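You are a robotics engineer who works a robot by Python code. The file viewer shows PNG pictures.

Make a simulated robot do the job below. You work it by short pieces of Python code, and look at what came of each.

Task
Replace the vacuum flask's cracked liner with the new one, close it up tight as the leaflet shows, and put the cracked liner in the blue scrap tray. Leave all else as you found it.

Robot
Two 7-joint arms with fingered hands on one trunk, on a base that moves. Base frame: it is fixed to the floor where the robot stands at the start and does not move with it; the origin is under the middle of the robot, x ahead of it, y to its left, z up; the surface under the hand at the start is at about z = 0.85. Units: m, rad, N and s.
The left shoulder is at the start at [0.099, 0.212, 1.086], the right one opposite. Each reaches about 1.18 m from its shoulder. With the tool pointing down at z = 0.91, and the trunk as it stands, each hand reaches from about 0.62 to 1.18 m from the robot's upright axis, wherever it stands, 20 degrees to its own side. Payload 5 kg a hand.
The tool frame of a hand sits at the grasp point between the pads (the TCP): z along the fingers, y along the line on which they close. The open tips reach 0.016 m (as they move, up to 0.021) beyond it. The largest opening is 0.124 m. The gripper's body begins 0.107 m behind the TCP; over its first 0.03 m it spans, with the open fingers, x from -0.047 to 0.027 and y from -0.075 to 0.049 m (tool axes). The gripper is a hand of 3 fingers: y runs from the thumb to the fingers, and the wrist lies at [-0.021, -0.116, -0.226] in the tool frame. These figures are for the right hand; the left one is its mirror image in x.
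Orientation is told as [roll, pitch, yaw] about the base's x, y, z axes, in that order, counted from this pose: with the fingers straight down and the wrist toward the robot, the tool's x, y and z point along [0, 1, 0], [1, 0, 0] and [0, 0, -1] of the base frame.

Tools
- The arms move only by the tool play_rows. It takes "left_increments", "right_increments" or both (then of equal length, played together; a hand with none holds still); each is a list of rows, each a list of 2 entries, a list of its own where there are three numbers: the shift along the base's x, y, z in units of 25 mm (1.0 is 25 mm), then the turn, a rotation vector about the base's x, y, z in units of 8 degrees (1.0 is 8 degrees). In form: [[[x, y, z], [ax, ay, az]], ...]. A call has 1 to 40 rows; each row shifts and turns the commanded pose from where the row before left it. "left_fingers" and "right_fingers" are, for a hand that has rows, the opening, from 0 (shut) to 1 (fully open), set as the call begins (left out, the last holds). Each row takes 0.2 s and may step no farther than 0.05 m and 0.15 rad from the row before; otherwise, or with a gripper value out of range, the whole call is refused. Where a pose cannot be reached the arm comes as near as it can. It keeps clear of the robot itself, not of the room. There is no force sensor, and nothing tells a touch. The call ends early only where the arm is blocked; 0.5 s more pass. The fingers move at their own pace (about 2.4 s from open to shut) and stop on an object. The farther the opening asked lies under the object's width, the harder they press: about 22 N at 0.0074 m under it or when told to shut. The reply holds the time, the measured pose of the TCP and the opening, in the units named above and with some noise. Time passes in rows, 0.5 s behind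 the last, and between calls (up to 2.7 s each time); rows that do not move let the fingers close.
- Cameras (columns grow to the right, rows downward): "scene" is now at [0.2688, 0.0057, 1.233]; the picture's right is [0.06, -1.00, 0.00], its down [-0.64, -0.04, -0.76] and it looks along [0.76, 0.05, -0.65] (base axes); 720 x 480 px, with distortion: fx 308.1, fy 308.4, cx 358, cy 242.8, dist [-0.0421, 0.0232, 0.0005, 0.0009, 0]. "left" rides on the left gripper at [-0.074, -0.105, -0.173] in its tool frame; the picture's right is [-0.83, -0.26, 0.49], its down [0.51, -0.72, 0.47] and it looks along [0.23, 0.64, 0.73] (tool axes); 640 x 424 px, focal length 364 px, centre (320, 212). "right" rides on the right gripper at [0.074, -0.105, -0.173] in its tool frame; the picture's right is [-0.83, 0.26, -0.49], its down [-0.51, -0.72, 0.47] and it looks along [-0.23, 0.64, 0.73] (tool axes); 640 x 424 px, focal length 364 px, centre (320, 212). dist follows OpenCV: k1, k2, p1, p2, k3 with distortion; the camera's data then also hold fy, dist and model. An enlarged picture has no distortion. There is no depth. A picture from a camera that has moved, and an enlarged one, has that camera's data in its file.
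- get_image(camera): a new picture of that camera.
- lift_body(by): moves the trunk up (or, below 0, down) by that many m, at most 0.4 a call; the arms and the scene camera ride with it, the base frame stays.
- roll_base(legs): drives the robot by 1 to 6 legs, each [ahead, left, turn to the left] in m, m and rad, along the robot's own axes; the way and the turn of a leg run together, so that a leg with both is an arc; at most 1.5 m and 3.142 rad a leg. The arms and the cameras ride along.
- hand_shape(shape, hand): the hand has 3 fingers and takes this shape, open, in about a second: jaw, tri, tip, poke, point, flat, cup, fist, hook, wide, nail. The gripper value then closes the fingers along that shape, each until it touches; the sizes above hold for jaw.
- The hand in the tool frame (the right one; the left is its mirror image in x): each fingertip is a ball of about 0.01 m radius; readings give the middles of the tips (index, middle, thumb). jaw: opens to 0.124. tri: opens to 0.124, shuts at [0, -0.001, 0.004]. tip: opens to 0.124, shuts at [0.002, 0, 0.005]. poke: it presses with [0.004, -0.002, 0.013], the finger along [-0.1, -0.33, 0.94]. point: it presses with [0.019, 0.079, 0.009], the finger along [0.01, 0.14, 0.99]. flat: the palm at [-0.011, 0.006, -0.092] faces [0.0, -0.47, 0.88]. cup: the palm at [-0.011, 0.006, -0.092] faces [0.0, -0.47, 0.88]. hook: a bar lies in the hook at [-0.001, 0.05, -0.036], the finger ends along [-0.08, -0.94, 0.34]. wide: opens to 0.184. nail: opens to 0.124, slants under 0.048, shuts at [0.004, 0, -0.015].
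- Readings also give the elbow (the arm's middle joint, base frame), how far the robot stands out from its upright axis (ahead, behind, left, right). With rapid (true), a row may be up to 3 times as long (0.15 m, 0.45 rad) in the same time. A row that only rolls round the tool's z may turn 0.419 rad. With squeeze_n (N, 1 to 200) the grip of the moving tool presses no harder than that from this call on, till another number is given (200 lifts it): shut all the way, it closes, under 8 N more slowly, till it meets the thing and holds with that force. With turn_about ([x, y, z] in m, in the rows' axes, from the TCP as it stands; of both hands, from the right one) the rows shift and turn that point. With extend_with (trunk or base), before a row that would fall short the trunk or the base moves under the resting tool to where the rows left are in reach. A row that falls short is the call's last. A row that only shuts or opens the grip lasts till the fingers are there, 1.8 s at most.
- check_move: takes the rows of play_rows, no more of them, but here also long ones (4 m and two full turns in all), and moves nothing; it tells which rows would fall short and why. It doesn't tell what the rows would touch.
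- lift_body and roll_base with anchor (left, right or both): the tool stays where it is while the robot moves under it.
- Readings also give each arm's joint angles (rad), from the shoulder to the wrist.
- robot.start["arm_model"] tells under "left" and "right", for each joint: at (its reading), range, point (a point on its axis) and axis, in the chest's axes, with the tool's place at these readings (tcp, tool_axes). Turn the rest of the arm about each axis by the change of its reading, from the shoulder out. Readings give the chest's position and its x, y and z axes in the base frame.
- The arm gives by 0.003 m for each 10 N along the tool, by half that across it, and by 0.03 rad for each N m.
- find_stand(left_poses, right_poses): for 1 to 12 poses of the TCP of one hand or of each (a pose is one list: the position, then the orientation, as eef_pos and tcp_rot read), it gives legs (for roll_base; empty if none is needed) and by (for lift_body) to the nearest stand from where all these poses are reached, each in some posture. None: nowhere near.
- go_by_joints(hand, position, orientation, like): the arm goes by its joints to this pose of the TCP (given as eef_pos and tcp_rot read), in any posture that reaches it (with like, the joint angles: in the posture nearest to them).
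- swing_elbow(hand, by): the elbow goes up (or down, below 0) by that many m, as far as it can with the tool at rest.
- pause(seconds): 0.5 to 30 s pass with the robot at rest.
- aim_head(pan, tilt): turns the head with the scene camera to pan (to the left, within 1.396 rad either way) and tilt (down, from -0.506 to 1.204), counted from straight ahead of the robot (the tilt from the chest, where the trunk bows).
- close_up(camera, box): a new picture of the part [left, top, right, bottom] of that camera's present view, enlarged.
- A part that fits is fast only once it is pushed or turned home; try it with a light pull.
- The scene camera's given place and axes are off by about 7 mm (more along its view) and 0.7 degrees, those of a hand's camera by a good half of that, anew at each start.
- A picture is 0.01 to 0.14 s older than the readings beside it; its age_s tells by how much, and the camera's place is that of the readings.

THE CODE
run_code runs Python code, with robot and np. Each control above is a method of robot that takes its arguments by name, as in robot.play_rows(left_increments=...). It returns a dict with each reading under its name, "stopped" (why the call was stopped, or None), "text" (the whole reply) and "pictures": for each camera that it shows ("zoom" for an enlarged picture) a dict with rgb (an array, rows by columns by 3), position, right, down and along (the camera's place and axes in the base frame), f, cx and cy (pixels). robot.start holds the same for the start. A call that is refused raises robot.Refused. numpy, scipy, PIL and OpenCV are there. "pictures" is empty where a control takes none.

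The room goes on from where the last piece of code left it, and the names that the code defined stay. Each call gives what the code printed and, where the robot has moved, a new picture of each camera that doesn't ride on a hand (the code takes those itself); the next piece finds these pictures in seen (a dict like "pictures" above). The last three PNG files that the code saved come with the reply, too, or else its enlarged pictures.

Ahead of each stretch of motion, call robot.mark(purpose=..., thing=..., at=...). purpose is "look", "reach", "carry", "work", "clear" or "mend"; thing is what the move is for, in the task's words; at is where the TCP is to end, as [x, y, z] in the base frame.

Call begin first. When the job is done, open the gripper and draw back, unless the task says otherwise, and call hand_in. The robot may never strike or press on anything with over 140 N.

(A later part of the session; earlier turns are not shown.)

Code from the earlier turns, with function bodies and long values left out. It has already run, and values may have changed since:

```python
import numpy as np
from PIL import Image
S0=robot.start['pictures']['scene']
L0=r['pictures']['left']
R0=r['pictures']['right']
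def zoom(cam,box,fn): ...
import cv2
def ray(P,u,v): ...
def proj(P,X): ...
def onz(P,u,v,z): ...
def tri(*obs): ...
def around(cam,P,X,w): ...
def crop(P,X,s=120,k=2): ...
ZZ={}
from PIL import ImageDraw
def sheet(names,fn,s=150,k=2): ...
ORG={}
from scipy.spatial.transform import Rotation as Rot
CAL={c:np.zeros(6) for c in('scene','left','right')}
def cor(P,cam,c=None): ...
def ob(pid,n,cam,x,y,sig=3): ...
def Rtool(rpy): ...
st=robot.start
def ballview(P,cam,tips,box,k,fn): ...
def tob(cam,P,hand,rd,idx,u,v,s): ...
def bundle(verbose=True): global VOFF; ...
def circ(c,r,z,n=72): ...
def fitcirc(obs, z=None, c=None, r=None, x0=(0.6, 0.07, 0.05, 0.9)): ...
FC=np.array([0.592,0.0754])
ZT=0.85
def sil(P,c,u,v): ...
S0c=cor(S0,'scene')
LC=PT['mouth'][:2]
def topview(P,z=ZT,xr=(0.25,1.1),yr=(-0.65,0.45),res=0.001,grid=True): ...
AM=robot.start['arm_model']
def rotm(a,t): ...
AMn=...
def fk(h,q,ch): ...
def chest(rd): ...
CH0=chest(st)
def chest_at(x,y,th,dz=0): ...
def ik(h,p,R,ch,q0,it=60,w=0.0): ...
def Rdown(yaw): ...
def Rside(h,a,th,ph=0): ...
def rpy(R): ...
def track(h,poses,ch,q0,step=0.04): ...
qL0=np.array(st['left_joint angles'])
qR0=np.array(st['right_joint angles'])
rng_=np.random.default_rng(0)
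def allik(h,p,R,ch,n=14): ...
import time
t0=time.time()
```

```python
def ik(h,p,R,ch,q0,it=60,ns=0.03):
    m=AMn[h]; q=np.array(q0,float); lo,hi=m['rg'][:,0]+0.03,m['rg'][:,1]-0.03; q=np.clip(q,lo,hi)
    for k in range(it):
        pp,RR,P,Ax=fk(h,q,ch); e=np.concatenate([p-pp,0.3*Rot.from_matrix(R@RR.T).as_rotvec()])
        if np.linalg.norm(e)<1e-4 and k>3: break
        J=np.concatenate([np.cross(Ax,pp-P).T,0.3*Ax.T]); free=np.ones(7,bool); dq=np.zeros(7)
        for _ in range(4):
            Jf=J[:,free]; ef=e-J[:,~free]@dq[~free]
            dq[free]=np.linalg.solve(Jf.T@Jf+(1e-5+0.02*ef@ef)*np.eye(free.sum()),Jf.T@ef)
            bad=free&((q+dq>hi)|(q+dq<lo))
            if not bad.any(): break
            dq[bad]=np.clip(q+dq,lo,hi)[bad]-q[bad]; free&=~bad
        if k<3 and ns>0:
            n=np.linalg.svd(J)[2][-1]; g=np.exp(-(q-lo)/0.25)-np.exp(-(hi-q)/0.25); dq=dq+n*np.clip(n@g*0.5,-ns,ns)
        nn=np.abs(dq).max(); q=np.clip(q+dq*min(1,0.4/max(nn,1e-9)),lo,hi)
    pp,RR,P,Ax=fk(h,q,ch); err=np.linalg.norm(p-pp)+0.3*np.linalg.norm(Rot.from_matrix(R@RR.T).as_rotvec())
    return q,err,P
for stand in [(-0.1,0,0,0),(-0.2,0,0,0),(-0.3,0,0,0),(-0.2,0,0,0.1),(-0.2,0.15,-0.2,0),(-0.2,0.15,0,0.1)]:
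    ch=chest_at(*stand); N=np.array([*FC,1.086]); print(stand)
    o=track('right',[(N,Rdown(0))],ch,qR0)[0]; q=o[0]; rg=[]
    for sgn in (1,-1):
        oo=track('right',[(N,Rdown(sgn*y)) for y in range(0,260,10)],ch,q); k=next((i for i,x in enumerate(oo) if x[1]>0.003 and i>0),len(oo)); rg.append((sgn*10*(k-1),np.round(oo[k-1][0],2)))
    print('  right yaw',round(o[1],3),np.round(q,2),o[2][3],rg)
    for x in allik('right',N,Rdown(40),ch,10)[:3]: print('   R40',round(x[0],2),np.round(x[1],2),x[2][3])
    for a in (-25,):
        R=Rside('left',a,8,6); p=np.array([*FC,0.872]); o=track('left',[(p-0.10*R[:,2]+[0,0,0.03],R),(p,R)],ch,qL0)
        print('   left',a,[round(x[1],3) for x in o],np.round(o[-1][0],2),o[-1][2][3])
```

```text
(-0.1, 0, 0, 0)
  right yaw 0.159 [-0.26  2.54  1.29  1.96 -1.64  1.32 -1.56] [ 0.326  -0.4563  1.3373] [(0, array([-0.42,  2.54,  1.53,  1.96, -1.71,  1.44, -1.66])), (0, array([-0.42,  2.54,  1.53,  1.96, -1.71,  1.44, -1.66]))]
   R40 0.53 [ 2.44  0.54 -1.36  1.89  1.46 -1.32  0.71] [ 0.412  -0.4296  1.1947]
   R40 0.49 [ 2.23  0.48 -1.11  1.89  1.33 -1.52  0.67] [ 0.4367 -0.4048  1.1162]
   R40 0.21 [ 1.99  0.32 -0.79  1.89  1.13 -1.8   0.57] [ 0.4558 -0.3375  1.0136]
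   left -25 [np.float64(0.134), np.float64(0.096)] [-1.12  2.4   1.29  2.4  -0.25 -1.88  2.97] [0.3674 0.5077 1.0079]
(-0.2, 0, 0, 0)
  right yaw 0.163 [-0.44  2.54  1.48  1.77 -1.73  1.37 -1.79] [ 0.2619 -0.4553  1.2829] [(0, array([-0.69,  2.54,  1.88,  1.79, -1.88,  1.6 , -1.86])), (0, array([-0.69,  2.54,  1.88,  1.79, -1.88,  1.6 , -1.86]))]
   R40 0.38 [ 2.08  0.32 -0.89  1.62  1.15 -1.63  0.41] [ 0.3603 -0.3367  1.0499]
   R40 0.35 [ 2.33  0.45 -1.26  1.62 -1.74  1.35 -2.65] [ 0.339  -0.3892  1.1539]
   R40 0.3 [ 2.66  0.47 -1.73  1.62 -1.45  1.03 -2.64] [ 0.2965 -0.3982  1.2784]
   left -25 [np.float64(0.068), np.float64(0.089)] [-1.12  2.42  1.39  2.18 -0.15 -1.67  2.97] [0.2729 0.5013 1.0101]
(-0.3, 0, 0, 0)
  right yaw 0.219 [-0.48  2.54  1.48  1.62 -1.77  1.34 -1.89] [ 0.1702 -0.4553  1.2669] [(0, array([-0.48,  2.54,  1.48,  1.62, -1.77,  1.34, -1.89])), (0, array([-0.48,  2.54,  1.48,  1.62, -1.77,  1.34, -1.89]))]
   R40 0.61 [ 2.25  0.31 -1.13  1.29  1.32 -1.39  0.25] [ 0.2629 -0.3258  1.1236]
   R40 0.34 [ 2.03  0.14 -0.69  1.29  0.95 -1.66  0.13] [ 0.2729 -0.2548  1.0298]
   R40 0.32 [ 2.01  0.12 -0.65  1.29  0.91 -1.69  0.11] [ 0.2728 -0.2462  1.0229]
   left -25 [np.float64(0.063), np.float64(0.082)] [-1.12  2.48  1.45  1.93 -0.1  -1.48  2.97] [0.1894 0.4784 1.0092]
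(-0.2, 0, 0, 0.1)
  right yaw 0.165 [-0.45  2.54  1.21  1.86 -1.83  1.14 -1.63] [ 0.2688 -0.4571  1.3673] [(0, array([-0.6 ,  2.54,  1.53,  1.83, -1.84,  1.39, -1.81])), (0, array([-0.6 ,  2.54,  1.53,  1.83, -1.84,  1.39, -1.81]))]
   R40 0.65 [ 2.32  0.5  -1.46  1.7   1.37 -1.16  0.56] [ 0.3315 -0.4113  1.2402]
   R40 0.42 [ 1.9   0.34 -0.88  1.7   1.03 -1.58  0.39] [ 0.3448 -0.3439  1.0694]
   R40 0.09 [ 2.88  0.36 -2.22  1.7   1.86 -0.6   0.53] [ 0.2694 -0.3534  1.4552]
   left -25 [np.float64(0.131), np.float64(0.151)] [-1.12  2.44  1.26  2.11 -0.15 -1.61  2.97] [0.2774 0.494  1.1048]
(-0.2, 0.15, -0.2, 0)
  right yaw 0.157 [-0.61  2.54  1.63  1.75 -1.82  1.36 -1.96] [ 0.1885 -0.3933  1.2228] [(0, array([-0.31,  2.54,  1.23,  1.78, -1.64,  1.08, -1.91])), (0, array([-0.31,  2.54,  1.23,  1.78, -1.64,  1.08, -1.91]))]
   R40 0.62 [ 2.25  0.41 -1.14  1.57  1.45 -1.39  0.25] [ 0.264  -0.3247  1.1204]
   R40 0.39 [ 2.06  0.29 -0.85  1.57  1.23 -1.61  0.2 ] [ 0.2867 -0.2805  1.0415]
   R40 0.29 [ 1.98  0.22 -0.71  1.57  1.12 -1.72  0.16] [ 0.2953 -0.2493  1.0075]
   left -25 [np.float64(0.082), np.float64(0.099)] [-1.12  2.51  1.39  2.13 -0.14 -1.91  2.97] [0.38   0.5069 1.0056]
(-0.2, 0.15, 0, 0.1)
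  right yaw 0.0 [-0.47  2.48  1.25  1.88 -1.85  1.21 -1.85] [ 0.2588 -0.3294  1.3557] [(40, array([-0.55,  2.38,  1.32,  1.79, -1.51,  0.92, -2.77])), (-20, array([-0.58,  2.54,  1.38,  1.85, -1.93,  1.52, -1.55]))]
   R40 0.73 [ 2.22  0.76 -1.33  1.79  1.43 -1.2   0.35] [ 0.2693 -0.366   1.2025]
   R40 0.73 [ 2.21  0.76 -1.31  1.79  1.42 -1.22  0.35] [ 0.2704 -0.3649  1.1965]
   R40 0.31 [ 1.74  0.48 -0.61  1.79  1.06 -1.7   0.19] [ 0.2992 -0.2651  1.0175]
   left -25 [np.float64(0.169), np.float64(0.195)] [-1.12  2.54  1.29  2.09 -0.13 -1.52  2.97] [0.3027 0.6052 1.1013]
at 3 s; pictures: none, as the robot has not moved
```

```python
TRC=np.array([0.616,-0.225]); SHP=np.array([0.45,-0.345])
qRg=np.array([2.3,0.5,-1.3,1.7,1.35,-1.3,0.4]); qLg=np.array([1.04,0.33,-0.46,1.91,-0.32,-0.78,2.13])
def marg(h,q): m=AMn[h]; return round(float(np.min(np.minimum(q-m['rg'][:,0],m['rg'][:,1]-q))),2)
def relax(h,p,R,ch,q,n=12):
    for k in range(n): q,e,P=ik(h,np.array(p),R,ch,q,it=12 if k else 40,ns=0.06)
    return q,e,P
for stand in [(-0.15,0,0,0),(-0.2,0,0,0),(-0.25,0,0,0),(-0.22,0.1,-0.15,0),(-0.2,0.15,-0.37,0),(-0.2,0,0,0.12)]:
    ch=chest_at(*stand); N=np.array([*FC,1.086]); print(stand)
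    q,e,P=relax('right',N,Rdown(40),ch,qRg); rg=[]
    for sgn in (1,-1):
        oo=track('right',[(N,Rdown(40+sgn*y)) for y in range(0,260,10)],ch,q); k=next((i for i,x in enumerate(oo) if x[1]>0.003 and i>0),len(oo)); rg.append((40+sgn*10*(k-1),np.round(oo[k-1][0],2)))
    print('  right yaw',round(e,3),np.round(q,2),P[3],rg)
    seq=dict(up=([*FC,1.335],Rdown(40)),over=([*SHP,1.33],Rdown(20)),shell=([*SHP,1.064],Rdown(20)),up2=([*SHP,1.2],Rdown(20)),side=([*FC,0.99],Rside('right',50,20)),lift=([*FC,1.05],Rside('right',50,20)),tray=([*TRC,0.9],Rdown(57)),up3=([*TRC,1.15],Rdown(40)),new=([*LC,1.066],Rdown(30)),stop=([0.53,-0.03,0.9],Rdown(30)))
    oo=track('right',list(seq.values()),ch,q); print('  ',{n:(round(float(x[1]),3),marg('right',x[0])) for n,x in zip(seq,oo)})
    R=Rside('left',-25,8,6); p=np.array([*FC,0.872]); q,e,P=relax('left',p,R,ch,qLg)
    seq=dict(back=(p-0.10*R[:,2],R),up=(p-0.12*R[:,2]+[0,0.08,0.25],Rside('left',-35,45)),ring=([*FC,1.075],Rdown(-50)))
    oo=track('left',list(seq.values()),ch,q); print('  left',round(e,3),np.round(q,2),P[3],{n:(round(float(x[1]),3),marg('left',x[0])) for n,x in zip(seq,oo)})
```

```text
(-0.15, 0, 0, 0)
  right yaw 0.0 [ 2.33  0.49 -1.25  1.76  1.4  -1.38  0.59] [ 0.3813 -0.407   1.155 ] [(180, array([ 2.72,  0.03, -2.06,  0.96,  2.73, -1.98, -2.27])), (-120, array([ 2.92, -0.14, -2.32,  1.1 ,  2.47, -1.98,  2.89]))]
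   {'up': (0.0, 0.34), 'over': (0.0, 0.16), 'shell': (0.0, 0.33), 'up2': (0.0, 0.32), 'side': (0.0, 0.25), 'lift': (0.0, 0.25), 'tray': (0.0, 0.73), 'up3': (0.0, 0.53), 'new': (0.0, 0.59), 'stop': (0.0, 0.37)}
  left 0.0 [ 0.8   0.26 -0.54  2.24 -0.74 -1.13  2.21] [0.0583 0.316  0.6307] {'back': (0.0, 0.05), 'up': (0.094, 0.03), 'ring': (0.124, 0.28)}
(-0.2, 0, 0, 0)
  right yaw 0.0 [ 2.32  0.45 -1.25  1.62  1.4  -1.36  0.49] [ 0.3398 -0.3883  1.1511] [(160, array([ 2.56,  0.04, -1.81,  0.75,  2.57, -1.98, -1.94])), (-110, array([ 2.87, -0.19, -2.36,  0.96,  2.34, -1.98,  2.64]))]
   {'up': (0.0, 0.35), 'over': (0.0, 0.2), 'shell': (0.0, 0.44), 'up2': (0.0, 0.35), 'side': (0.0, 0.37), 'lift': (0.0, 0.37), 'tray': (0.0, 0.82), 'up3': (0.0, 0.54), 'new': (0.0, 0.42), 'stop': (0.0, 0.5)}
  left 0.0 [ 0.89  0.25 -0.53  2.13 -0.71 -1.1   2.23] [0.0471 0.3129 0.6411] {'back': (0.0, 0.15), 'up': (0.062, 0.03), 'ring': (0.1, 0.2)}
(-0.25, 0, 0, 0)
  right yaw 0.0 [ 2.32  0.4  -1.25  1.46  1.4  -1.34  0.38] [ 0.2987 -0.365   1.1491] [(140, array([ 2.44,  0.01, -1.49,  0.55,  2.29, -1.96, -1.67])), (-100, array([ 2.79, -0.21, -2.32,  0.8 ,  2.16, -1.98,  2.4 ]))]
   {'up': (0.0, 0.35), 'over': (0.0, 0.23), 'shell': (0.0, 0.55), 'up2': (0.0, 0.38), 'side': (0.0, 0.49), 'lift': (0.0, 0.49), 'tray': (0.0, 0.81), 'up3': (0.0, 0.56), 'new': (0.037, 0.03), 'stop': (0.345, 0.03)}
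  left 0.0 [ 0.97  0.24 -0.52  2.01 -0.68 -1.07  2.26] [0.0335 0.3079 0.6539] {'back': (0.0, 0.25), 'up': (0.0, 0.07), 'ring': (0.0, 0.63)}
(-0.22, 0.1, -0.15, 0)
  right yaw 0.0 [ 2.31  0.39 -1.24  1.52  1.47 -1.33  0.3 ] [ 0.2685 -0.3427  1.1462] [(150, array([ 2.62, -0.08, -2.11,  0.59,  2.83, -1.98, -2.06])), (-120, array([ 2.87, -0.31, -2.54,  0.81,  2.49, -1.98,  2.55]))]
   {'up': (0.0, 0.35), 'over': (0.0, 0.26), 'shell': (0.0, 0.64), 'up2': (0.0, 0.41), 'side': (0.0, 0.43), 'lift': (0.0, 0.43), 'tray': (0.0, 0.76), 'up3': (0.0, 0.55), 'new': (0.044, 0.37), 'stop': (0.0, 0.62)}
  left 0.0 [ 0.92  0.21 -0.53  2.08 -0.83 -1.2   2.28] [0.0812 0.3488 0.6414] {'back': (0.0, 0.19), 'up': (0.049, 0.03), 'ring': (0.129, 0.03)}
(-0.2, 0.15, -0.37, 0)
  right yaw 0.0 [ 2.33  0.21 -1.26  1.44  1.53 -1.29  0.19] [ 0.2296 -0.3144  1.156 ] [(140, array([ 2.6 , -0.27, -2.04,  0.47,  2.83, -1.98, -1.98])), (-110, array([ 2.83, -0.37, -2.19,  0.82,  2.16, -1.98,  2.42]))]
   {'up': (0.0, 0.33), 'over': (0.0, 0.32), 'shell': (0.0, 0.66), 'up2': (0.0, 0.47), 'side': (0.0, 0.5), 'lift': (0.0, 0.5), 'tray': (0.0, 0.73), 'up3': (0.0, 0.58), 'new': (0.093, 0.05), 'stop': (0.457, 0.03)}
  left 0.0 [ 0.8   0.22 -0.37  2.18 -0.91 -1.26  2.26] [0.1039 0.3573 0.628 ] {'back': (0.0, 0.11), 'up': (0.06, 0.03), 'ring': (0.152, 0.03)}
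(-0.2, 0, 0, 0.12)
  right yaw 0.0 [ 2.18  0.49 -1.32  1.71  1.26 -1.25  0.54] [ 0.3373 -0.406   1.205 ] [(210, array([ 2.65, -0.16, -2.36,  0.84,  2.61, -1.98, -2.96])), (-130, array([ 2.73, -0.22, -2.47,  0.94,  2.54, -1.9 ,  2.97]))]
   {'up': (0.0, 0.49), 'over': (0.0, 0.36), 'shell': (0.0, 0.35), 'up2': (0.0, 0.45), 'side': (0.0, 0.43), 'lift': (0.0, 0.39), 'tray': (0.0, 0.9), 'up3': (0.0, 0.71), 'new': (0.0, 0.51), 'stop': (0.0, 0.51)}
  left 0.0 [ 0.72  0.18 -0.47  1.97 -0.91 -0.85  2.4 ] [-0.0281  0.2807  0.7368] {'back': (0.0, 0.32), 'up': (0.006, 0.04), 'ring': (0.0, 0.72)}
at 3 s; pictures: none, as the robot has not moved
```

```python
robot.mark(purpose='look',thing='hands, to fit them to the flask base',at=[0.5989,0.294,1.2986])
r=robot.aim_head(pan=0.15,tilt=-0.15)
RD=r
S3=robot.get_image(camera='scene')['pictures']['scene']
HR=around('scene',S3,np.array(r['right_eef_pos'])+[-0.03,0,0.08],330); HL=around('scene',S3,np.array(r['left_eef_pos'])+[-0.03,0,0.08],330)
def toolgrid(P,cam,p,R,y,fn,k=2):
    Q=cor(P,cam); im=Image.fromarray(np.clip(P['rgb']*1.4,0,255).astype(np.uint8)).resize((P['rgb'].shape[1]*k,P['rgb'].shape[0]*k),Image.BICUBIC); d=ImageDraw.Draw(im)
    for x in np.arange(-0.06,0.061,0.02):
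        uv=proj(Q,[p+R@[x,y,z] for z in (-0.16,0.02)])*k; d.line([tuple(a) for a in uv],fill=(0,255,0) if abs(x)>1e-6 else (255,255,0)); d.text(tuple(uv[1]),'%.2f'%x)
    for z in np.arange(-0.16,0.021,0.02):
        uv=proj(Q,[p+R@[x,y,z] for x in (-0.06,0.06)])*k; d.line([tuple(a) for a in uv],fill=(0,255,0)); d.text(tuple(uv[0]),'%.2f'%z)
    im.save(fn)
toolgrid(HR,'scene',np.array(r['right_eef_pos']),Rtool(r['right_tcp_rot']),0.03,'a.png')
toolgrid(HL,'scene',np.array(r['left_eef_pos']),Rtool(r['left_tcp_rot']),0.03,'b.png')
```

```text
at 4 s; pictures: scene, a.png, b.png
```

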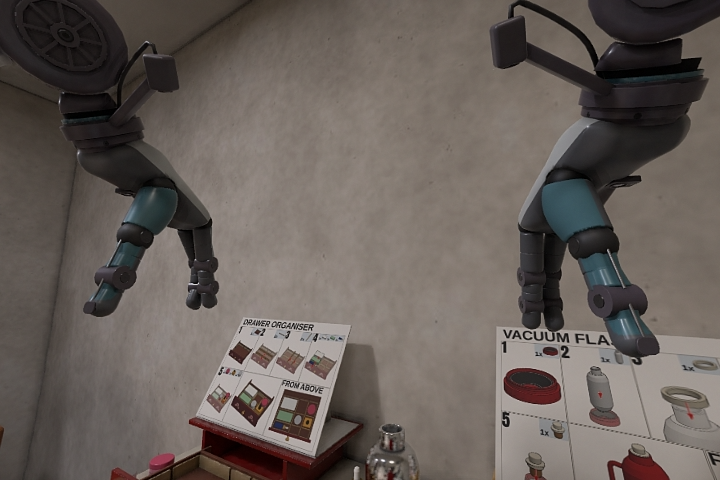

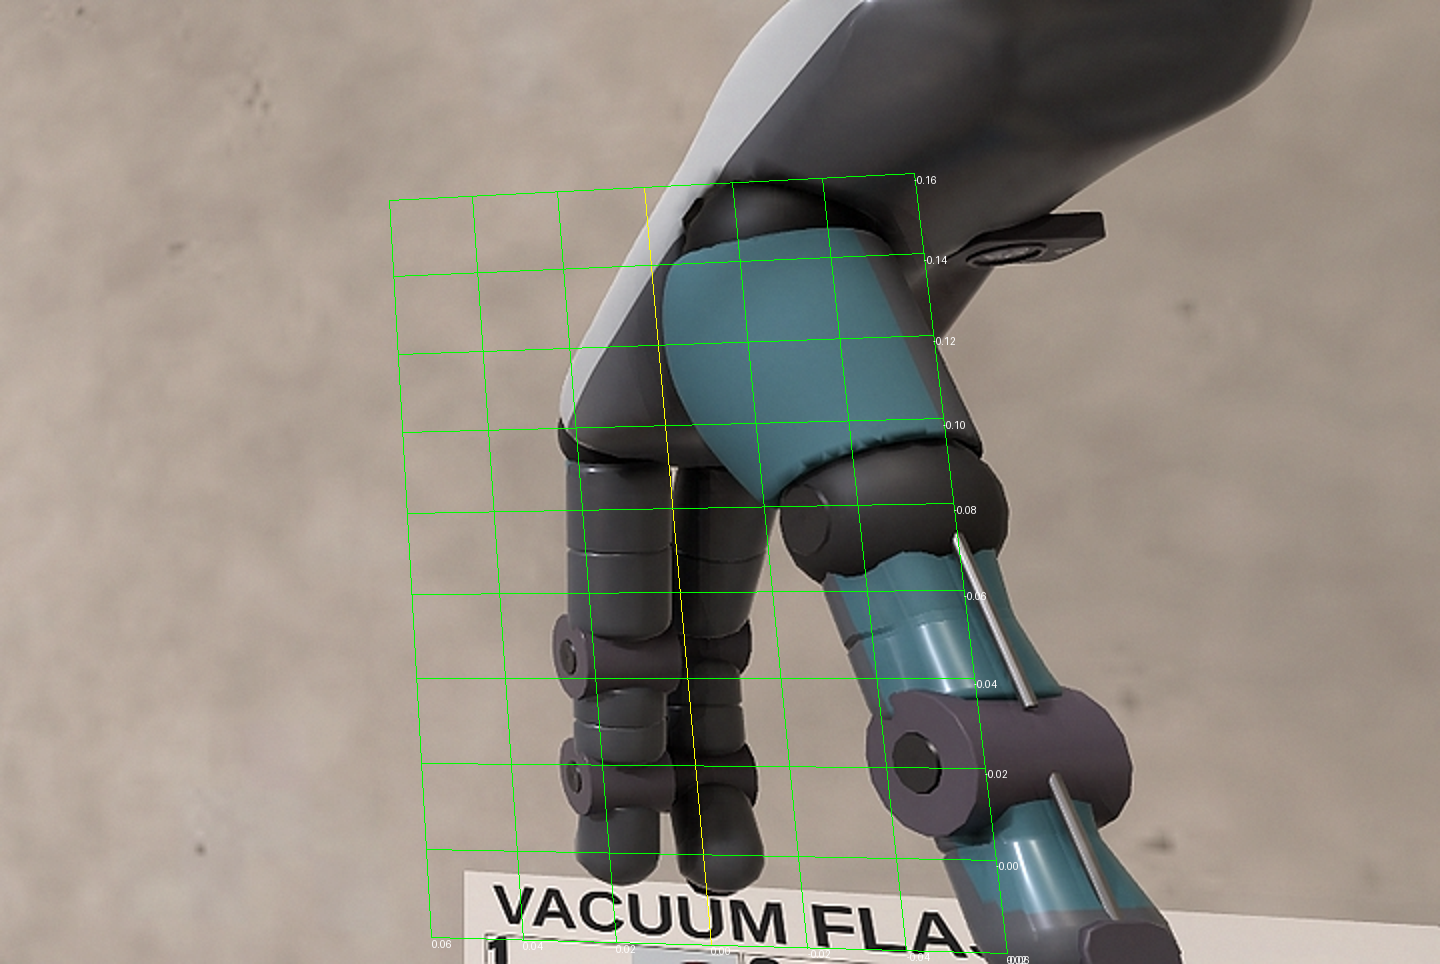

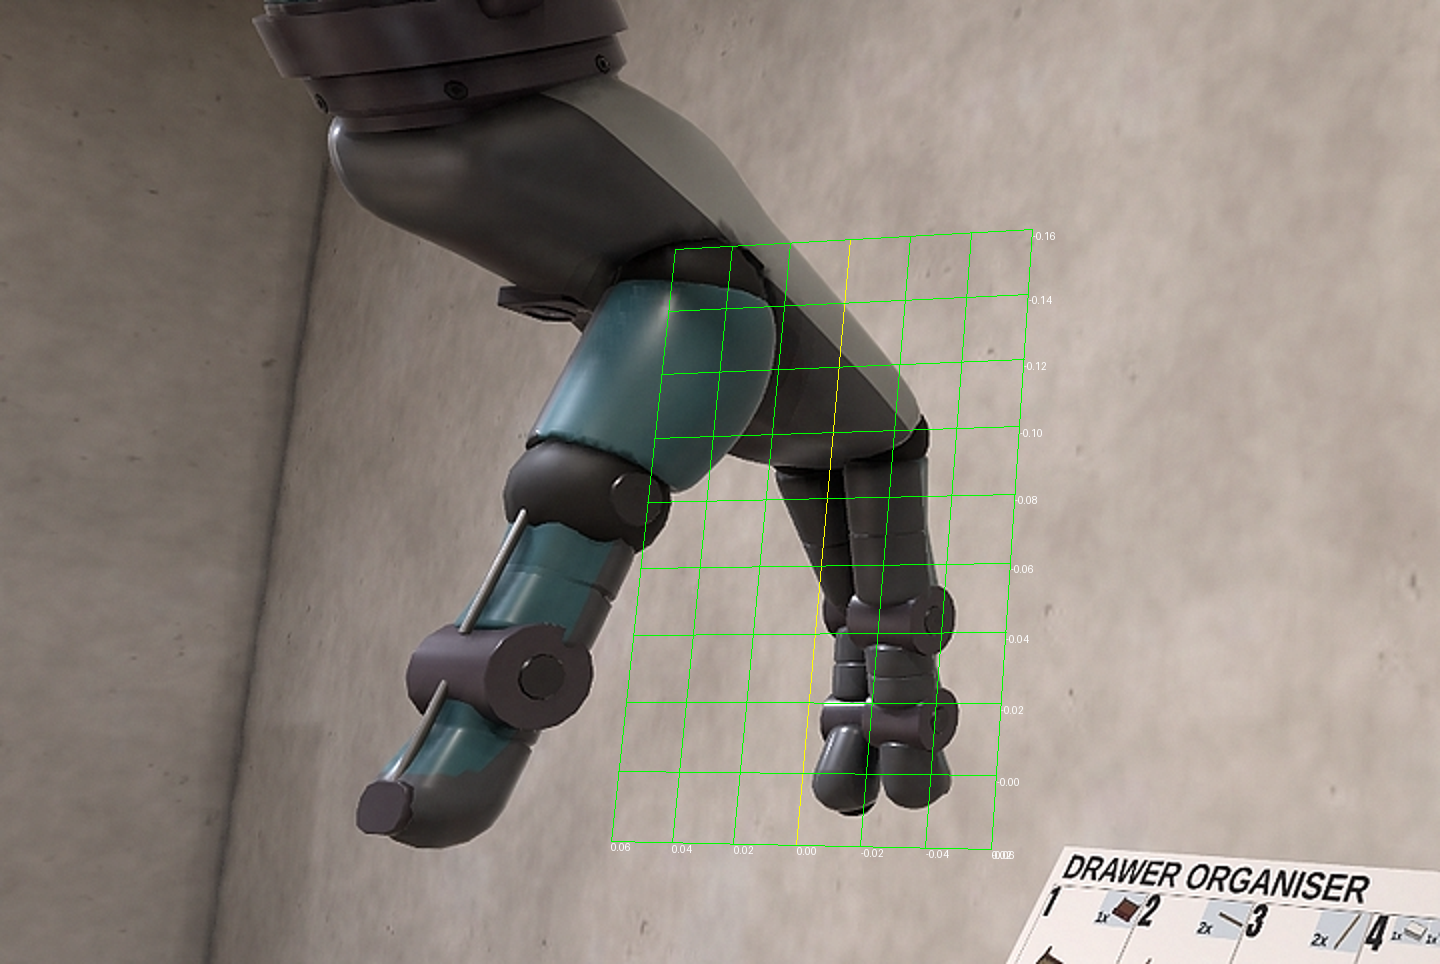

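```python
def toolray(P,hand,u,v):
    o,d=ray(cor(P,'scene'),u,v); p=np.array(RD[hand+'_eef_pos']); R=Rtool(RD[hand+'_tcp_rot']); o=R.T@(o-p); d=R.T@d
    if hand=='left': o=o*[-1,1,1]; d=d*[-1,1,1]
    return o,d
def ttri(a,b,PR=HR,PL=HL,k=2):
    A_=np.zeros((3,3));b_=np.zeros(3);rs=[]
    for o,d in (toolray(PR,'right',a[0]/k,a[1]/k),toolray(PL,'left',b[0]/k,b[1]/k)):
        M=np.eye(3)-np.outer(d,d);A_+=M;b_+=M@o;rs.append((o,M))
    X=np.linalg.solve(A_,b_); return X,round(float(np.linalg.norm(rs[0][1]@(X-rs[0][0]))),4)
for n,(a,b) in dict(idxtip=((618,845),(915,773)),midtip=((720,850),(846,778)),DIPcap=((574,779),(937,721)),PIPcap=((569,656),(933,618)),idxbase=((620,462),(886,460)),idxmid=((620,550),(888,535)),midbase=((730,468),(812,470)),palmcorner=((566,425),(915,428)),thIPcap=((913,762),(543,676)),thIP=((1000,760),(500,677)),thMCPcap=((806,520),(635,497)),thMCP=((895,505),(587,495)),thteal=((770,500),(675,490)),thteal2=((675,260),(770,300)),thCMC=((785,235),(690,285)),brk=((1103,222),(499,296)),lens=((1005,253),(542,308)),nail=((1132,955),(384,808))).items(): print(n,ttri(a,b))
for n,(a,b) in dict(cam=((508,42),(161,72)),heel=((685,118),(80,153)),ring=((640,88),(103,128)),wr=((660,-10),(62,30))).items(): print(n,ttri(a,b,S3,S3,1))
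Image.fromarray(np.clip(S3['rgb']*1.5,0,255).astype(np.uint8)).resize((1440,960),Image.BICUBIC).save('a.png')
```

```text
idxtip (array([-0.0016,  0.0833,  0.0024]), 0.0007)
midtip (array([-0.0276,  0.0853,  0.0038]), 0.0002)
DIPcap (array([ 0.0114,  0.0736, -0.0149]), 0.0003)
PIPcap (array([ 0.0136,  0.0644, -0.0469]), 0.0004)
idxbase (array([ 0.0025,  0.0512, -0.0955]), 0.0003)
idxmid (array([ 0.0029,  0.0546, -0.0728]), 0.0002)
midbase (array([-0.0235,  0.0521, -0.0933]), 0.0001)
palmcorner (array([ 0.0178,  0.0424, -0.1035]), 0.0001)
thIPcap (array([ 0.005 , -0.0607, -0.0245]), 0.0002)
thIP (array([-0.0105, -0.0564, -0.0246]), 0.0)
thMCPcap (array([ 0.0109, -0.0479, -0.0668]), 0.0002)
thMCP (array([-0.0062, -0.0438, -0.069 ]), 0.0005)
thteal (array([ 0.0111, -0.0368, -0.0712]), 0.0007)
thteal2 (array([ 0.0154, -0.0177, -0.1253]), 0.0005)
thCMC (array([-0.0026, -0.0243, -0.1277]), 0.0002)
brk (array([-0.059 , -0.0252, -0.127 ]), 0.0003)
lens (array([-0.0354, -0.0343, -0.1192]), 0.0002)
nail (array([-0.0127, -0.0766,  0.0032]), 0.0001)
cam (array([ 0.0716, -0.1144, -0.1956]), 0.0002)
heel (array([-0.0621, -0.0667, -0.1556]), 0.0015)
ring (array([-0.0336, -0.0707, -0.1797]), 0.0019)
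wr (array([-0.0112, -0.1264, -0.2209]), 0.0102)
at 4 s; pictures: a.png
```

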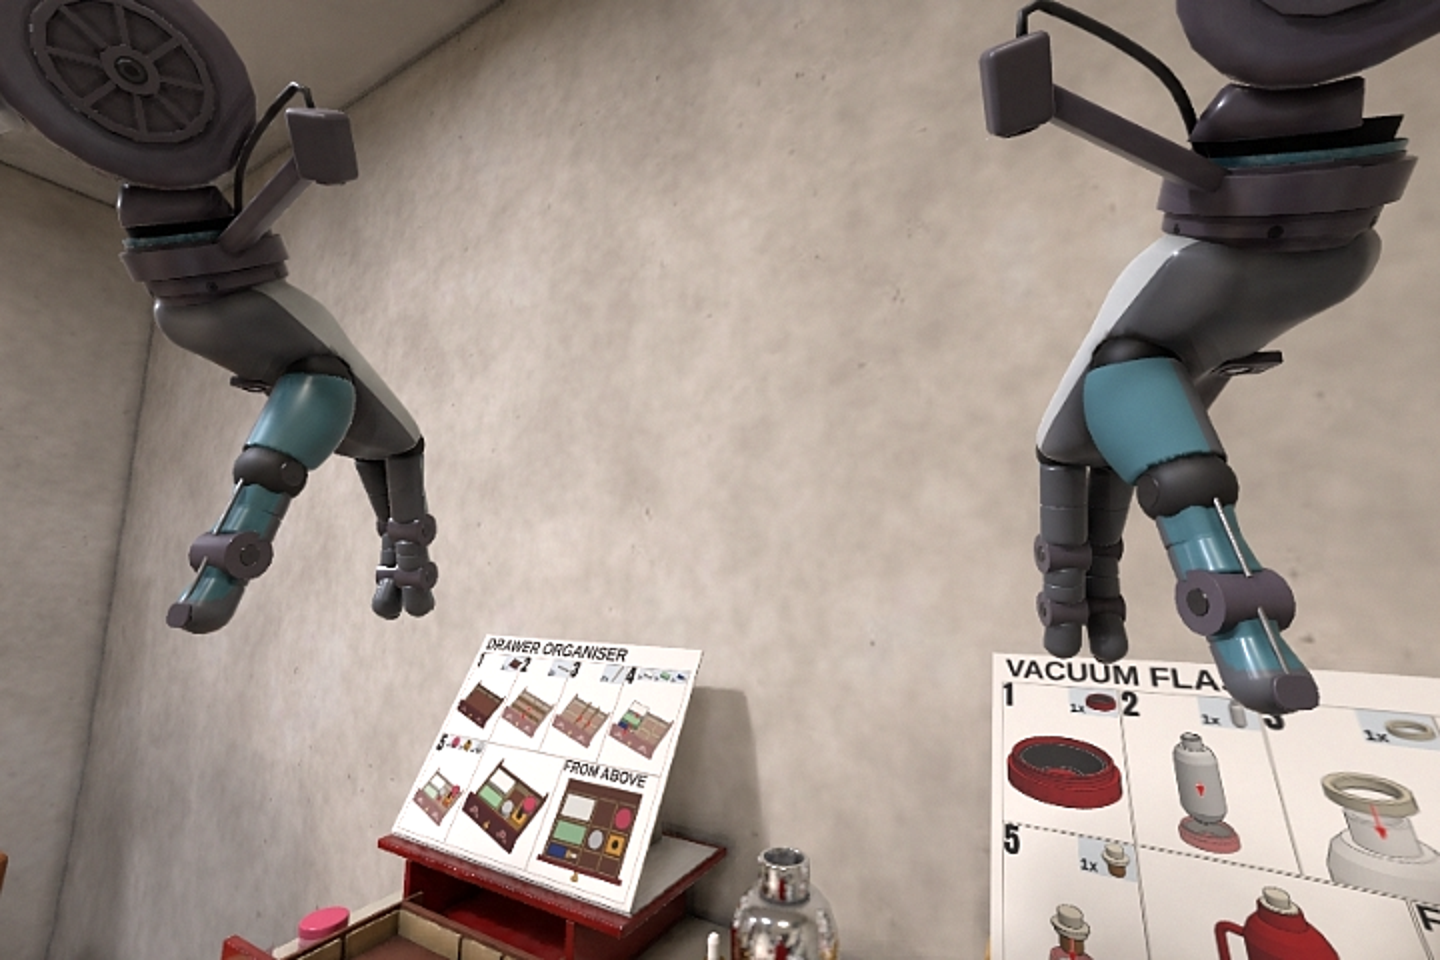

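```python
tob('scene',HR,'right',RD,0,618/2,845/2,1.5);tob('scene',HR,'right',RD,1,720/2,850/2,1.5)
tob('scene',HL,'left',RD,0,915/2,773/2,1.5);tob('scene',HL,'left',RD,1,846/2,778/2,1.5)
tob('scene',S3,'right',RD,2,1265/2,675/2,1.5);tob('scene',S3,'left',RD,2,205/2,607/2,1.5)
PT=bundle()
print(RD['right_eef_pos'],RD['left_eef_pos'],RD['right_fingertips'],{a:b for a,b in S3.items() if a!='rgb'})
```

```text
scene [-0.0059  0.0114  0.0147  0.0076 -0.0036 -0.0024] [0.0011 0.0014 0.0007 0.0036 0.0023 0.0013]
left [ 0.      0.0025 -0.005  -0.003   0.0053  0.0005] [0.0011 0.0011 0.0017 0.0028 0.0027 0.0024]
right [-0.0048  0.0014  0.0026  0.0021 -0.0025  0.0055] [0.0011 0.0011 0.0022 0.0026 0.0025 0.0018]
voff [-0.001   0.0013  0.0004 -0.0022  0.0004  0.0022]
blue [ 0.9125 -0.0783  0.8632] [0.0036 0.0013 0.0038]
brown [0.649  0.2905 0.9411] [0.0018 0.001  0.0022]
cap [ 0.5981 -0.0526  0.8684] [0.0022 0.0007 0.003 ]
f1 [ 0.8557 -0.1073  0.8501] [0.003  0.0012 0.0033]
f2 [ 0.8515 -0.1174  0.8505] [0.003  0.0013 0.0035]
green [0.9197 0.1231 0.9736] [0.0034 0.0008 0.0034]
mouth [0.8522 0.0523 1.0771] [0.0024 0.0007 0.0022]
ytop [0.734  0.2371 0.9075] [0.0021 0.0009 0.0027]
[ 0.6 -0.8 -0.7  0.6  0.   0.7  0.3  0.1 -0.2 -0.2 -0.3  0.1  0.3  0.5
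  0.5 -0.5 -0.6  0.3  0.1 -0.5 -0.1  0.2 -0.4  0.5  0.2 -0.5 -0.2 -0.2
  0.   0.1  0.1 -0.1  0.1 -0.  -0.   0.   0.2 -0.1 -0.1  0.2 -0.7 -0.9
  0.4  1.4  0.6 -0.1 -0.5  0.   0.4 -0.   2.1  1.7  0.4 -1.3 -0.8 -1.5
  1.4 -1.9 -3.2 -0.3 -1.  -0.   0.4  1.9  0.1  0.9 -0.9  1.1 -0.2  0.8]
[0.5889, -0.1216, 1.2814] [0.5989, 0.294, 1.2986] [[0.009, 0.0714, 0.0045], [-0.0165, 0.0712, 0.0055], [-0.0002, -0.0716, 0.0024]] {'position': array([0.2701, 0.014 , 1.3166]), 'right': array([ 0.15  , -0.9887,  0.    ]), 'down': array([ 0.1479,  0.0224, -0.9887]), 'along': array([0.9776, 0.1483, 0.1496]), 'f': 308.1, 'cx': 358.0, 'cy': 242.8, 'fy': 308.4, 'dist': array([-0.0421,  0.0232,  0.0005,  0.0009,  0.    ]), 'model': 'radial', 'age_s': 0.111}
at 4 s; pictures: none, as the robot has not moved
```

```python
MODE={'pos':'cam','rot':'cam'}
def cor(P,cam,c=None):
    c=CAL[cam] if c is None else c
    M=np.stack([P['right'],P['down'],P['along']],1); U,_,Vt=np.linalg.svd(M); M=U@Vt
    B0=np.stack([S0['right'],S0['down'],S0['along']],1)
    Q=dict(P); Q['position']=np.array(P['position'])+(B0 if cam=='scene' and MODE['pos']=='w' else M)@c[:3]
    M2=Rot.from_rotvec(B0@c[3:]).as_matrix()@M if cam=='scene' and MODE['rot']=='w' else M@Rot.from_rotvec(c[3:]).as_matrix()
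    Q['right'],Q['down'],Q['along']=M2[:,0],M2[:,1],M2[:,2]; return Q
import io,contextlib
for mp in ('cam','w'):
  for mr in ('cam','w'):
    MODE.update(pos=mp,rot=mr); f=io.StringIO()
    with contextlib.redirect_stdout(f): bundle()
    t=f.getvalue(); print(mp,mr); print('\n'.join(t.split('\n')[:4])); v=np.array(t[t.rfind('[')+1:t.rfind(']')].split(),float); print((v**2).sum(),v[40:])
MODE.update(pos='cam',rot='cam')
```

```text
cam cam
scene [-0.0059  0.0114  0.0147  0.0076 -0.0036 -0.0024] [0.0011 0.0014 0.0007 0.0036 0.0023 0.0013]
left [ 0.      0.0025 -0.005  -0.003   0.0053  0.0005] [0.0011 0.0011 0.0017 0.0028 0.0027 0.0024]
right [-0.0048  0.0014  0.0026  0.0021 -0.0025  0.0055] [0.0011 0.0011 0.0022 0.0026 0.0025 0.0018]
voff [-0.001   0.0013  0.0004 -0.0022  0.0004  0.0022]
45.57 [-0.7 -0.9  0.4  1.4  0.6 -0.1 -0.5  0.   0.4 -0.   2.1  1.7  0.4 -1.3
 -0.8 -1.5  1.4 -1.9 -3.2 -0.3 -1.  -0.   0.4  1.9  0.1  0.9 -0.9  1.1
 -0.2  0.8]
cam w
scene [-0.0056  0.0114  0.015   0.0089 -0.001  -0.0058] [0.0014 0.0014 0.0007 0.0034 0.0025 0.002 ]
left [-0.0008  0.0024 -0.0052 -0.0015  0.0072 -0.0012] [0.0012 0.0011 0.0018 0.0028 0.0027 0.0024]
right [-0.005   0.0012  0.003   0.0027  0.0004  0.004 ] [0.0011 0.0011 0.0022 0.0026 0.0025 0.0021]
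voff [-0.001   0.0013 -0.0004 -0.0023  0.0006  0.0018]
34.63999999999999 [-0.9 -1.   0.2  1.5  0.4 -0.  -0.8  0.1 -0.   0.1  1.7  1.7  0.1 -1.3
 -0.7 -1.2  1.4 -1.4 -2.6 -0.3 -0.3  0.   0.7  1.2  0.5  0.1 -0.5  1.3
 -0.   0.4]
w cam
scene [ 0.0007 -0.0137  0.0168 -0.0168 -0.0182  0.0062] [0.0011 0.0018 0.002  0.004  0.0023 0.0013]
left [ 0.0018  0.0011 -0.0005  0.0005  0.0029  0.0013] [0.0011 0.0013 0.0022 0.0028 0.0028 0.0024]
right [-0.0059  0.0005  0.0034  0.007  -0.0027  0.0058] [0.0011 0.0012 0.0024 0.0027 0.0025 0.0018]
voff [ 0.0025 -0.0009 -0.0031  0.0019 -0.0018 -0.0042]
320.94000000000005 [-1.4 -1.2  0.6  1.8  1.  -0.3 -1.4  0.9  3.3  6.7  6.1  7.2  2.5  2.
 -1.1 -1.2  3.2 -2.  -6.1 -5.1 -2.9 -4.9 -0.1 -2.  -0.2 -2.9 -3.5 -1.4
 -2.6 -1.2]
w w
scene [ 0.0036 -0.011   0.0194 -0.0074 -0.023  -0.0087] [0.0013 0.0018 0.002  0.004  0.0024 0.0021]
left [ 0.0019  0.0006 -0.0006 -0.0005  0.0043 -0.0011] [0.0012 0.0013 0.0022 0.0029 0.0028 0.0025]
right [-0.0058  0.0016  0.0029  0.0123 -0.0048  0.0016] [0.0011 0.0013 0.0024 0.0027 0.0025 0.0021]
voff [ 0.0028 -0.0002 -0.0025  0.0011 -0.0008 -0.0021]
334.98 [-1.4 -1.1  0.3  2.   1.  -0.4 -1.4  0.5  3.8  3.7  6.9  4.8  2.9  1.4
  0.1  0.9  4.5  0.3 -7.8 -5.8 -4.5 -5.9 -0.2  0.4 -0.3 -0.4 -4.3 -1.9
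 -3.3  0.5]
at 4 s; pictures: none, as the robot has not moved
```

```python
PT=bundle(False)
for n,(a,b) in dict(idxtip=((618,845),(915,773)),midtip=((720,850),(846,778)),DIPcap=((574,779),(937,721)),PIPcap=((569,656),(933,618)),idxbase=((620,462),(886,460)),midbase=((730,468),(812,470)),palmcorner=((566,425),(915,428)),thIPcap=((913,762),(543,676)),thIP=((1000,760),(500,677)),thMCP=((895,505),(587,495)),thteal2=((675,260),(770,300)),thCMC=((785,235),(690,285)),brk=((1103,222),(499,296))).items(): print(n,ttri(a,b))
def big(z,box,k,fn,g=1.6):
    im=Image.fromarray(z['rgb']).crop(box); im=im.resize((int(im.size[0]*k),int(im.size[1]*k)),Image.BICUBIC); Image.fromarray(np.clip(np.array(im)*float(g),0,255).astype(np.uint8)).save(fn)
z=zoom('scene',[490,400,610,480],'a.png'); big(z,(100,60,600,482),2,'a.png')
z=zoom('scene',[600,355,720,435],'b.png'); big(z,(300,0,720,400),2,'b.png')
```

```text
idxtip (array([0.0053, 0.0744, 0.0043]), 0.001)
midtip (array([-0.0195,  0.0758,  0.0057]), 0.0006)
DIPcap (array([ 0.0175,  0.0656, -0.0123]), 0.0006)
PIPcap (array([ 0.0193,  0.0571, -0.0433]), 0.0008)
idxbase (array([ 0.008 ,  0.0447, -0.0905]), 0.0008)
midbase (array([-0.0169,  0.045 , -0.0883]), 0.0007)
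palmcorner (array([ 0.0227,  0.0366, -0.0983]), 0.0006)
thIPcap (array([ 0.011 , -0.0642, -0.0205]), 0.0005)
thIP (array([-0.0039, -0.0603, -0.0206]), 0.0004)
thMCP (array([-0.0004, -0.0476, -0.064 ]), 0.0)
thteal2 (array([ 0.0198, -0.0212, -0.1193]), 0.0001)
thCMC (array([ 0.0023, -0.0279, -0.1216]), 0.0004)
brk (array([-0.0519, -0.0298, -0.1206]), 0.0005)
at 4 s; pictures: a.png, b.png
```

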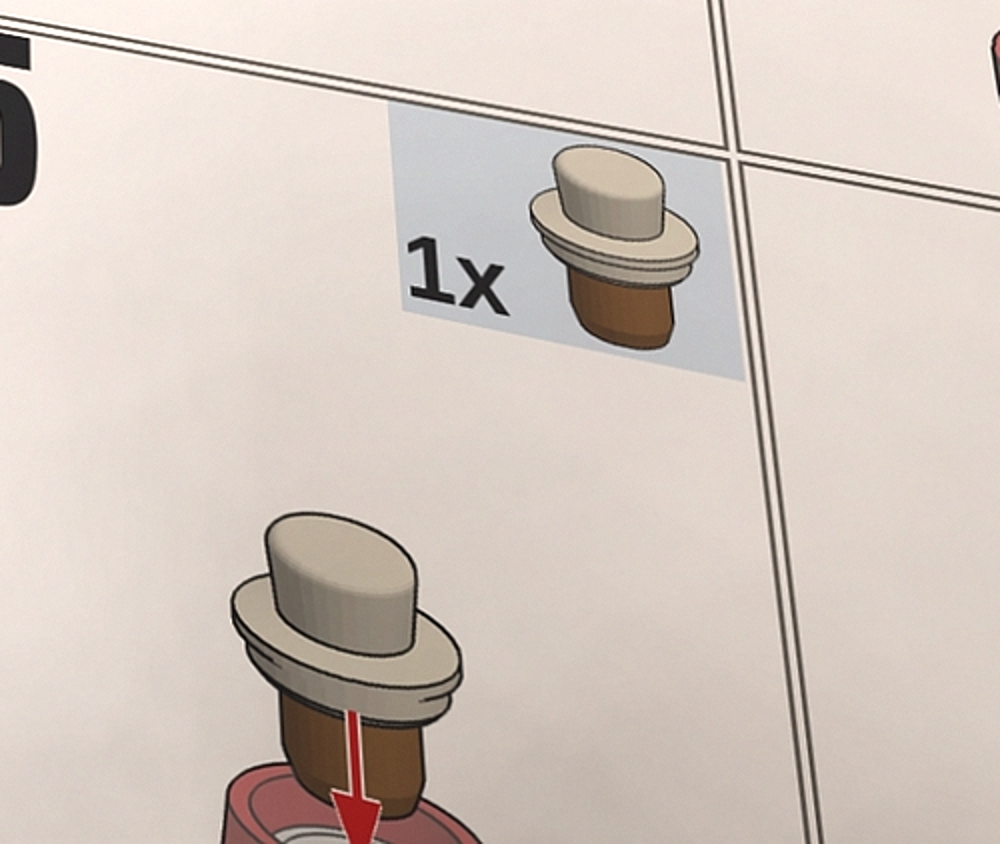

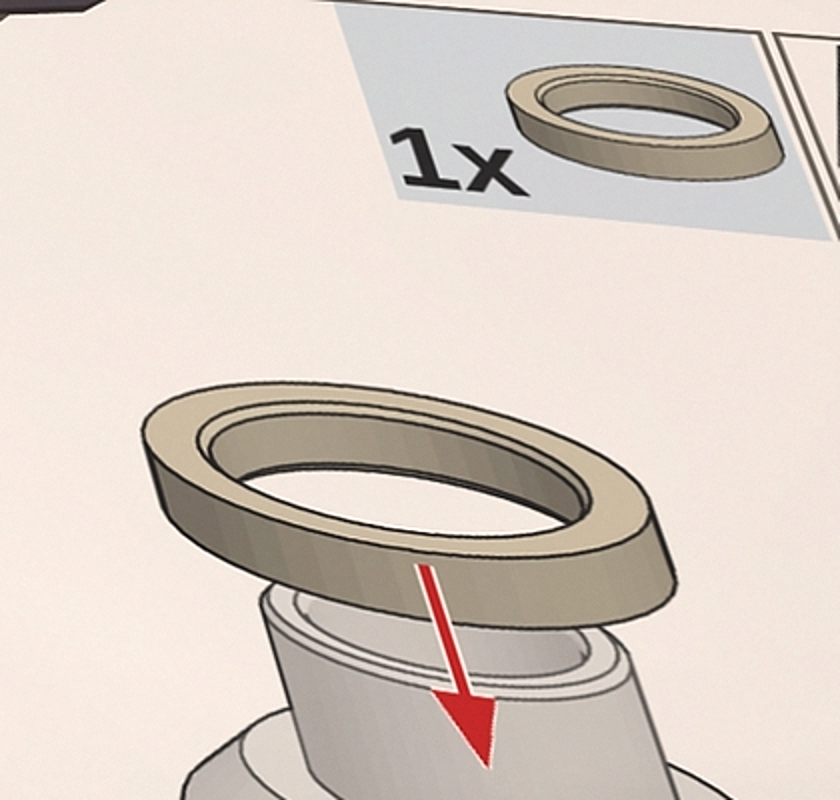

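```python
robot.mark(purpose='reach',thing='vacuum flask',at=[0.39,-0.12,1.38])
r=robot.lift_body(by=0.10)
print(r['chest position'],r['chest axes'],r['stopped'])
back=0.2+(r['chest position'][0]-0.0822)
r=robot.roll_base(legs=[[-back,0,0]]); print(r['stopped'])
r=robot.aim_head(pan=0.03,tilt=0.58); RD=r
print(r['text'])
```

```text
[0.0668, 0.0002, 1.1881] [[0.8532, -0.0001, -0.5215], [0.0, 1.0, -0.0001], [0.5215, 0.0001, 0.8532]] None
None
time: 9.7
left_eef_pos: [0.4103, 0.2931, 1.3993]
left_tcp_rot: [0.0, -0.001, -0.002]
left_opening: 0.1239
left_shape: jaw
left_fingertips: [[-0.0088, 0.0707, 0.0046], [0.0159, 0.0715, 0.0054], [-0.0003, -0.0723, 0.0019]]
left_joint angles: [0.485, 2.285, 0.658, 1.861, 2.04, -1.269, 0.681]
left_elbow: [-0.0554, 0.5586, 1.5059]
right_eef_pos: [0.3994, -0.1225, 1.382]
right_tcp_rot: [-0.001, 0.001, -0.003]
right_opening: 0.1236
right_shape: jaw
right_fingertips: [[0.009, 0.0714, 0.0045], [-0.0165, 0.0712, 0.0055], [-0.0002, -0.0716, 0.0024]]
right_joint angles: [0.38, 2.52, 0.827, 1.93, -1.058, 1.18, -2.168]
right_elbow: [-0.0159, -0.4694, 1.5718]
trunk travel left (down, up): [-0.372, 0.191]
robot x, y, heading: [-0.1901, 0.0015, -0.003]
stands out: [0.694, 0.279, 0.656, 0.562]
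chest position: [-0.1213, -0.0012, 1.1877]
chest axes: [[0.8537, -0.0019, -0.5207], [0.0023, 1.0, 0.0], [0.5207, -0.0012, 0.8537]]
head pan, tilt: [0.03, 0.579]
at 10 s; pictures: scene
```

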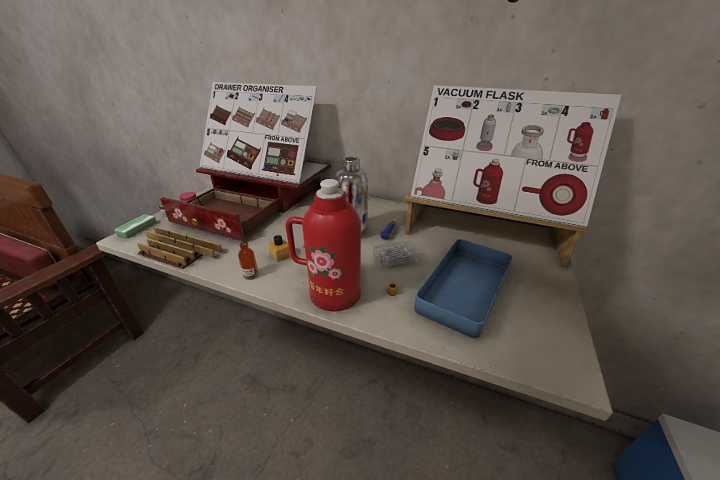

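```python
S4=seen['scene']
L1=robot.get_image(camera='left')['pictures']['left']; R1=robot.get_image(camera='right')['pictures']['right']
Image.fromarray(np.concatenate([L1['rgb'],R1['rgb']],1)).save('c.png')
pts=dict(mouth=PT['mouth'],cap=PT['cap'],foot=(PT['f1']+PT['f2'])/2,ytop=PT['ytop'],brown=PT['brown'],knob=np.array([*FC,1.119]))
def grab(cams,names,fns,s=170,k=2,X=None):
    global ZZ,ORG
    ZZ={};ORG={}
    for g,fn in zip(names,fns):
        im=Image.new('RGB',(len(cams)*s*k,len(g)*s*k))
        for i,n in enumerate(g):
            for j,(cam,P) in enumerate(cams):
                u,v=proj(cor(P,cam),pts[n])[0]; H,W=P['rgb'].shape[:2]
                if 0<u<W and 0<v<H:
                    Z=around(cam,cor(P,cam),pts[n],120 if cam=='scene' else 107); ZZ[n,cam]=Z
                    c,o=crop(cor(Z,cam),pts[n],s,k); im.paste(c,(j*s*k,i*s*k)); ORG[n,cam]=(o[0]-j*s,o[1]-i*s)
        im.save(fn)
grab([('scene',S4),('left',L1),('right',R1)],[['mouth','cap','foot'],['ytop','brown','knob']],['a.png','b.png'])
```

```text
at 10 s; pictures: c.png, a.png, b.png
```

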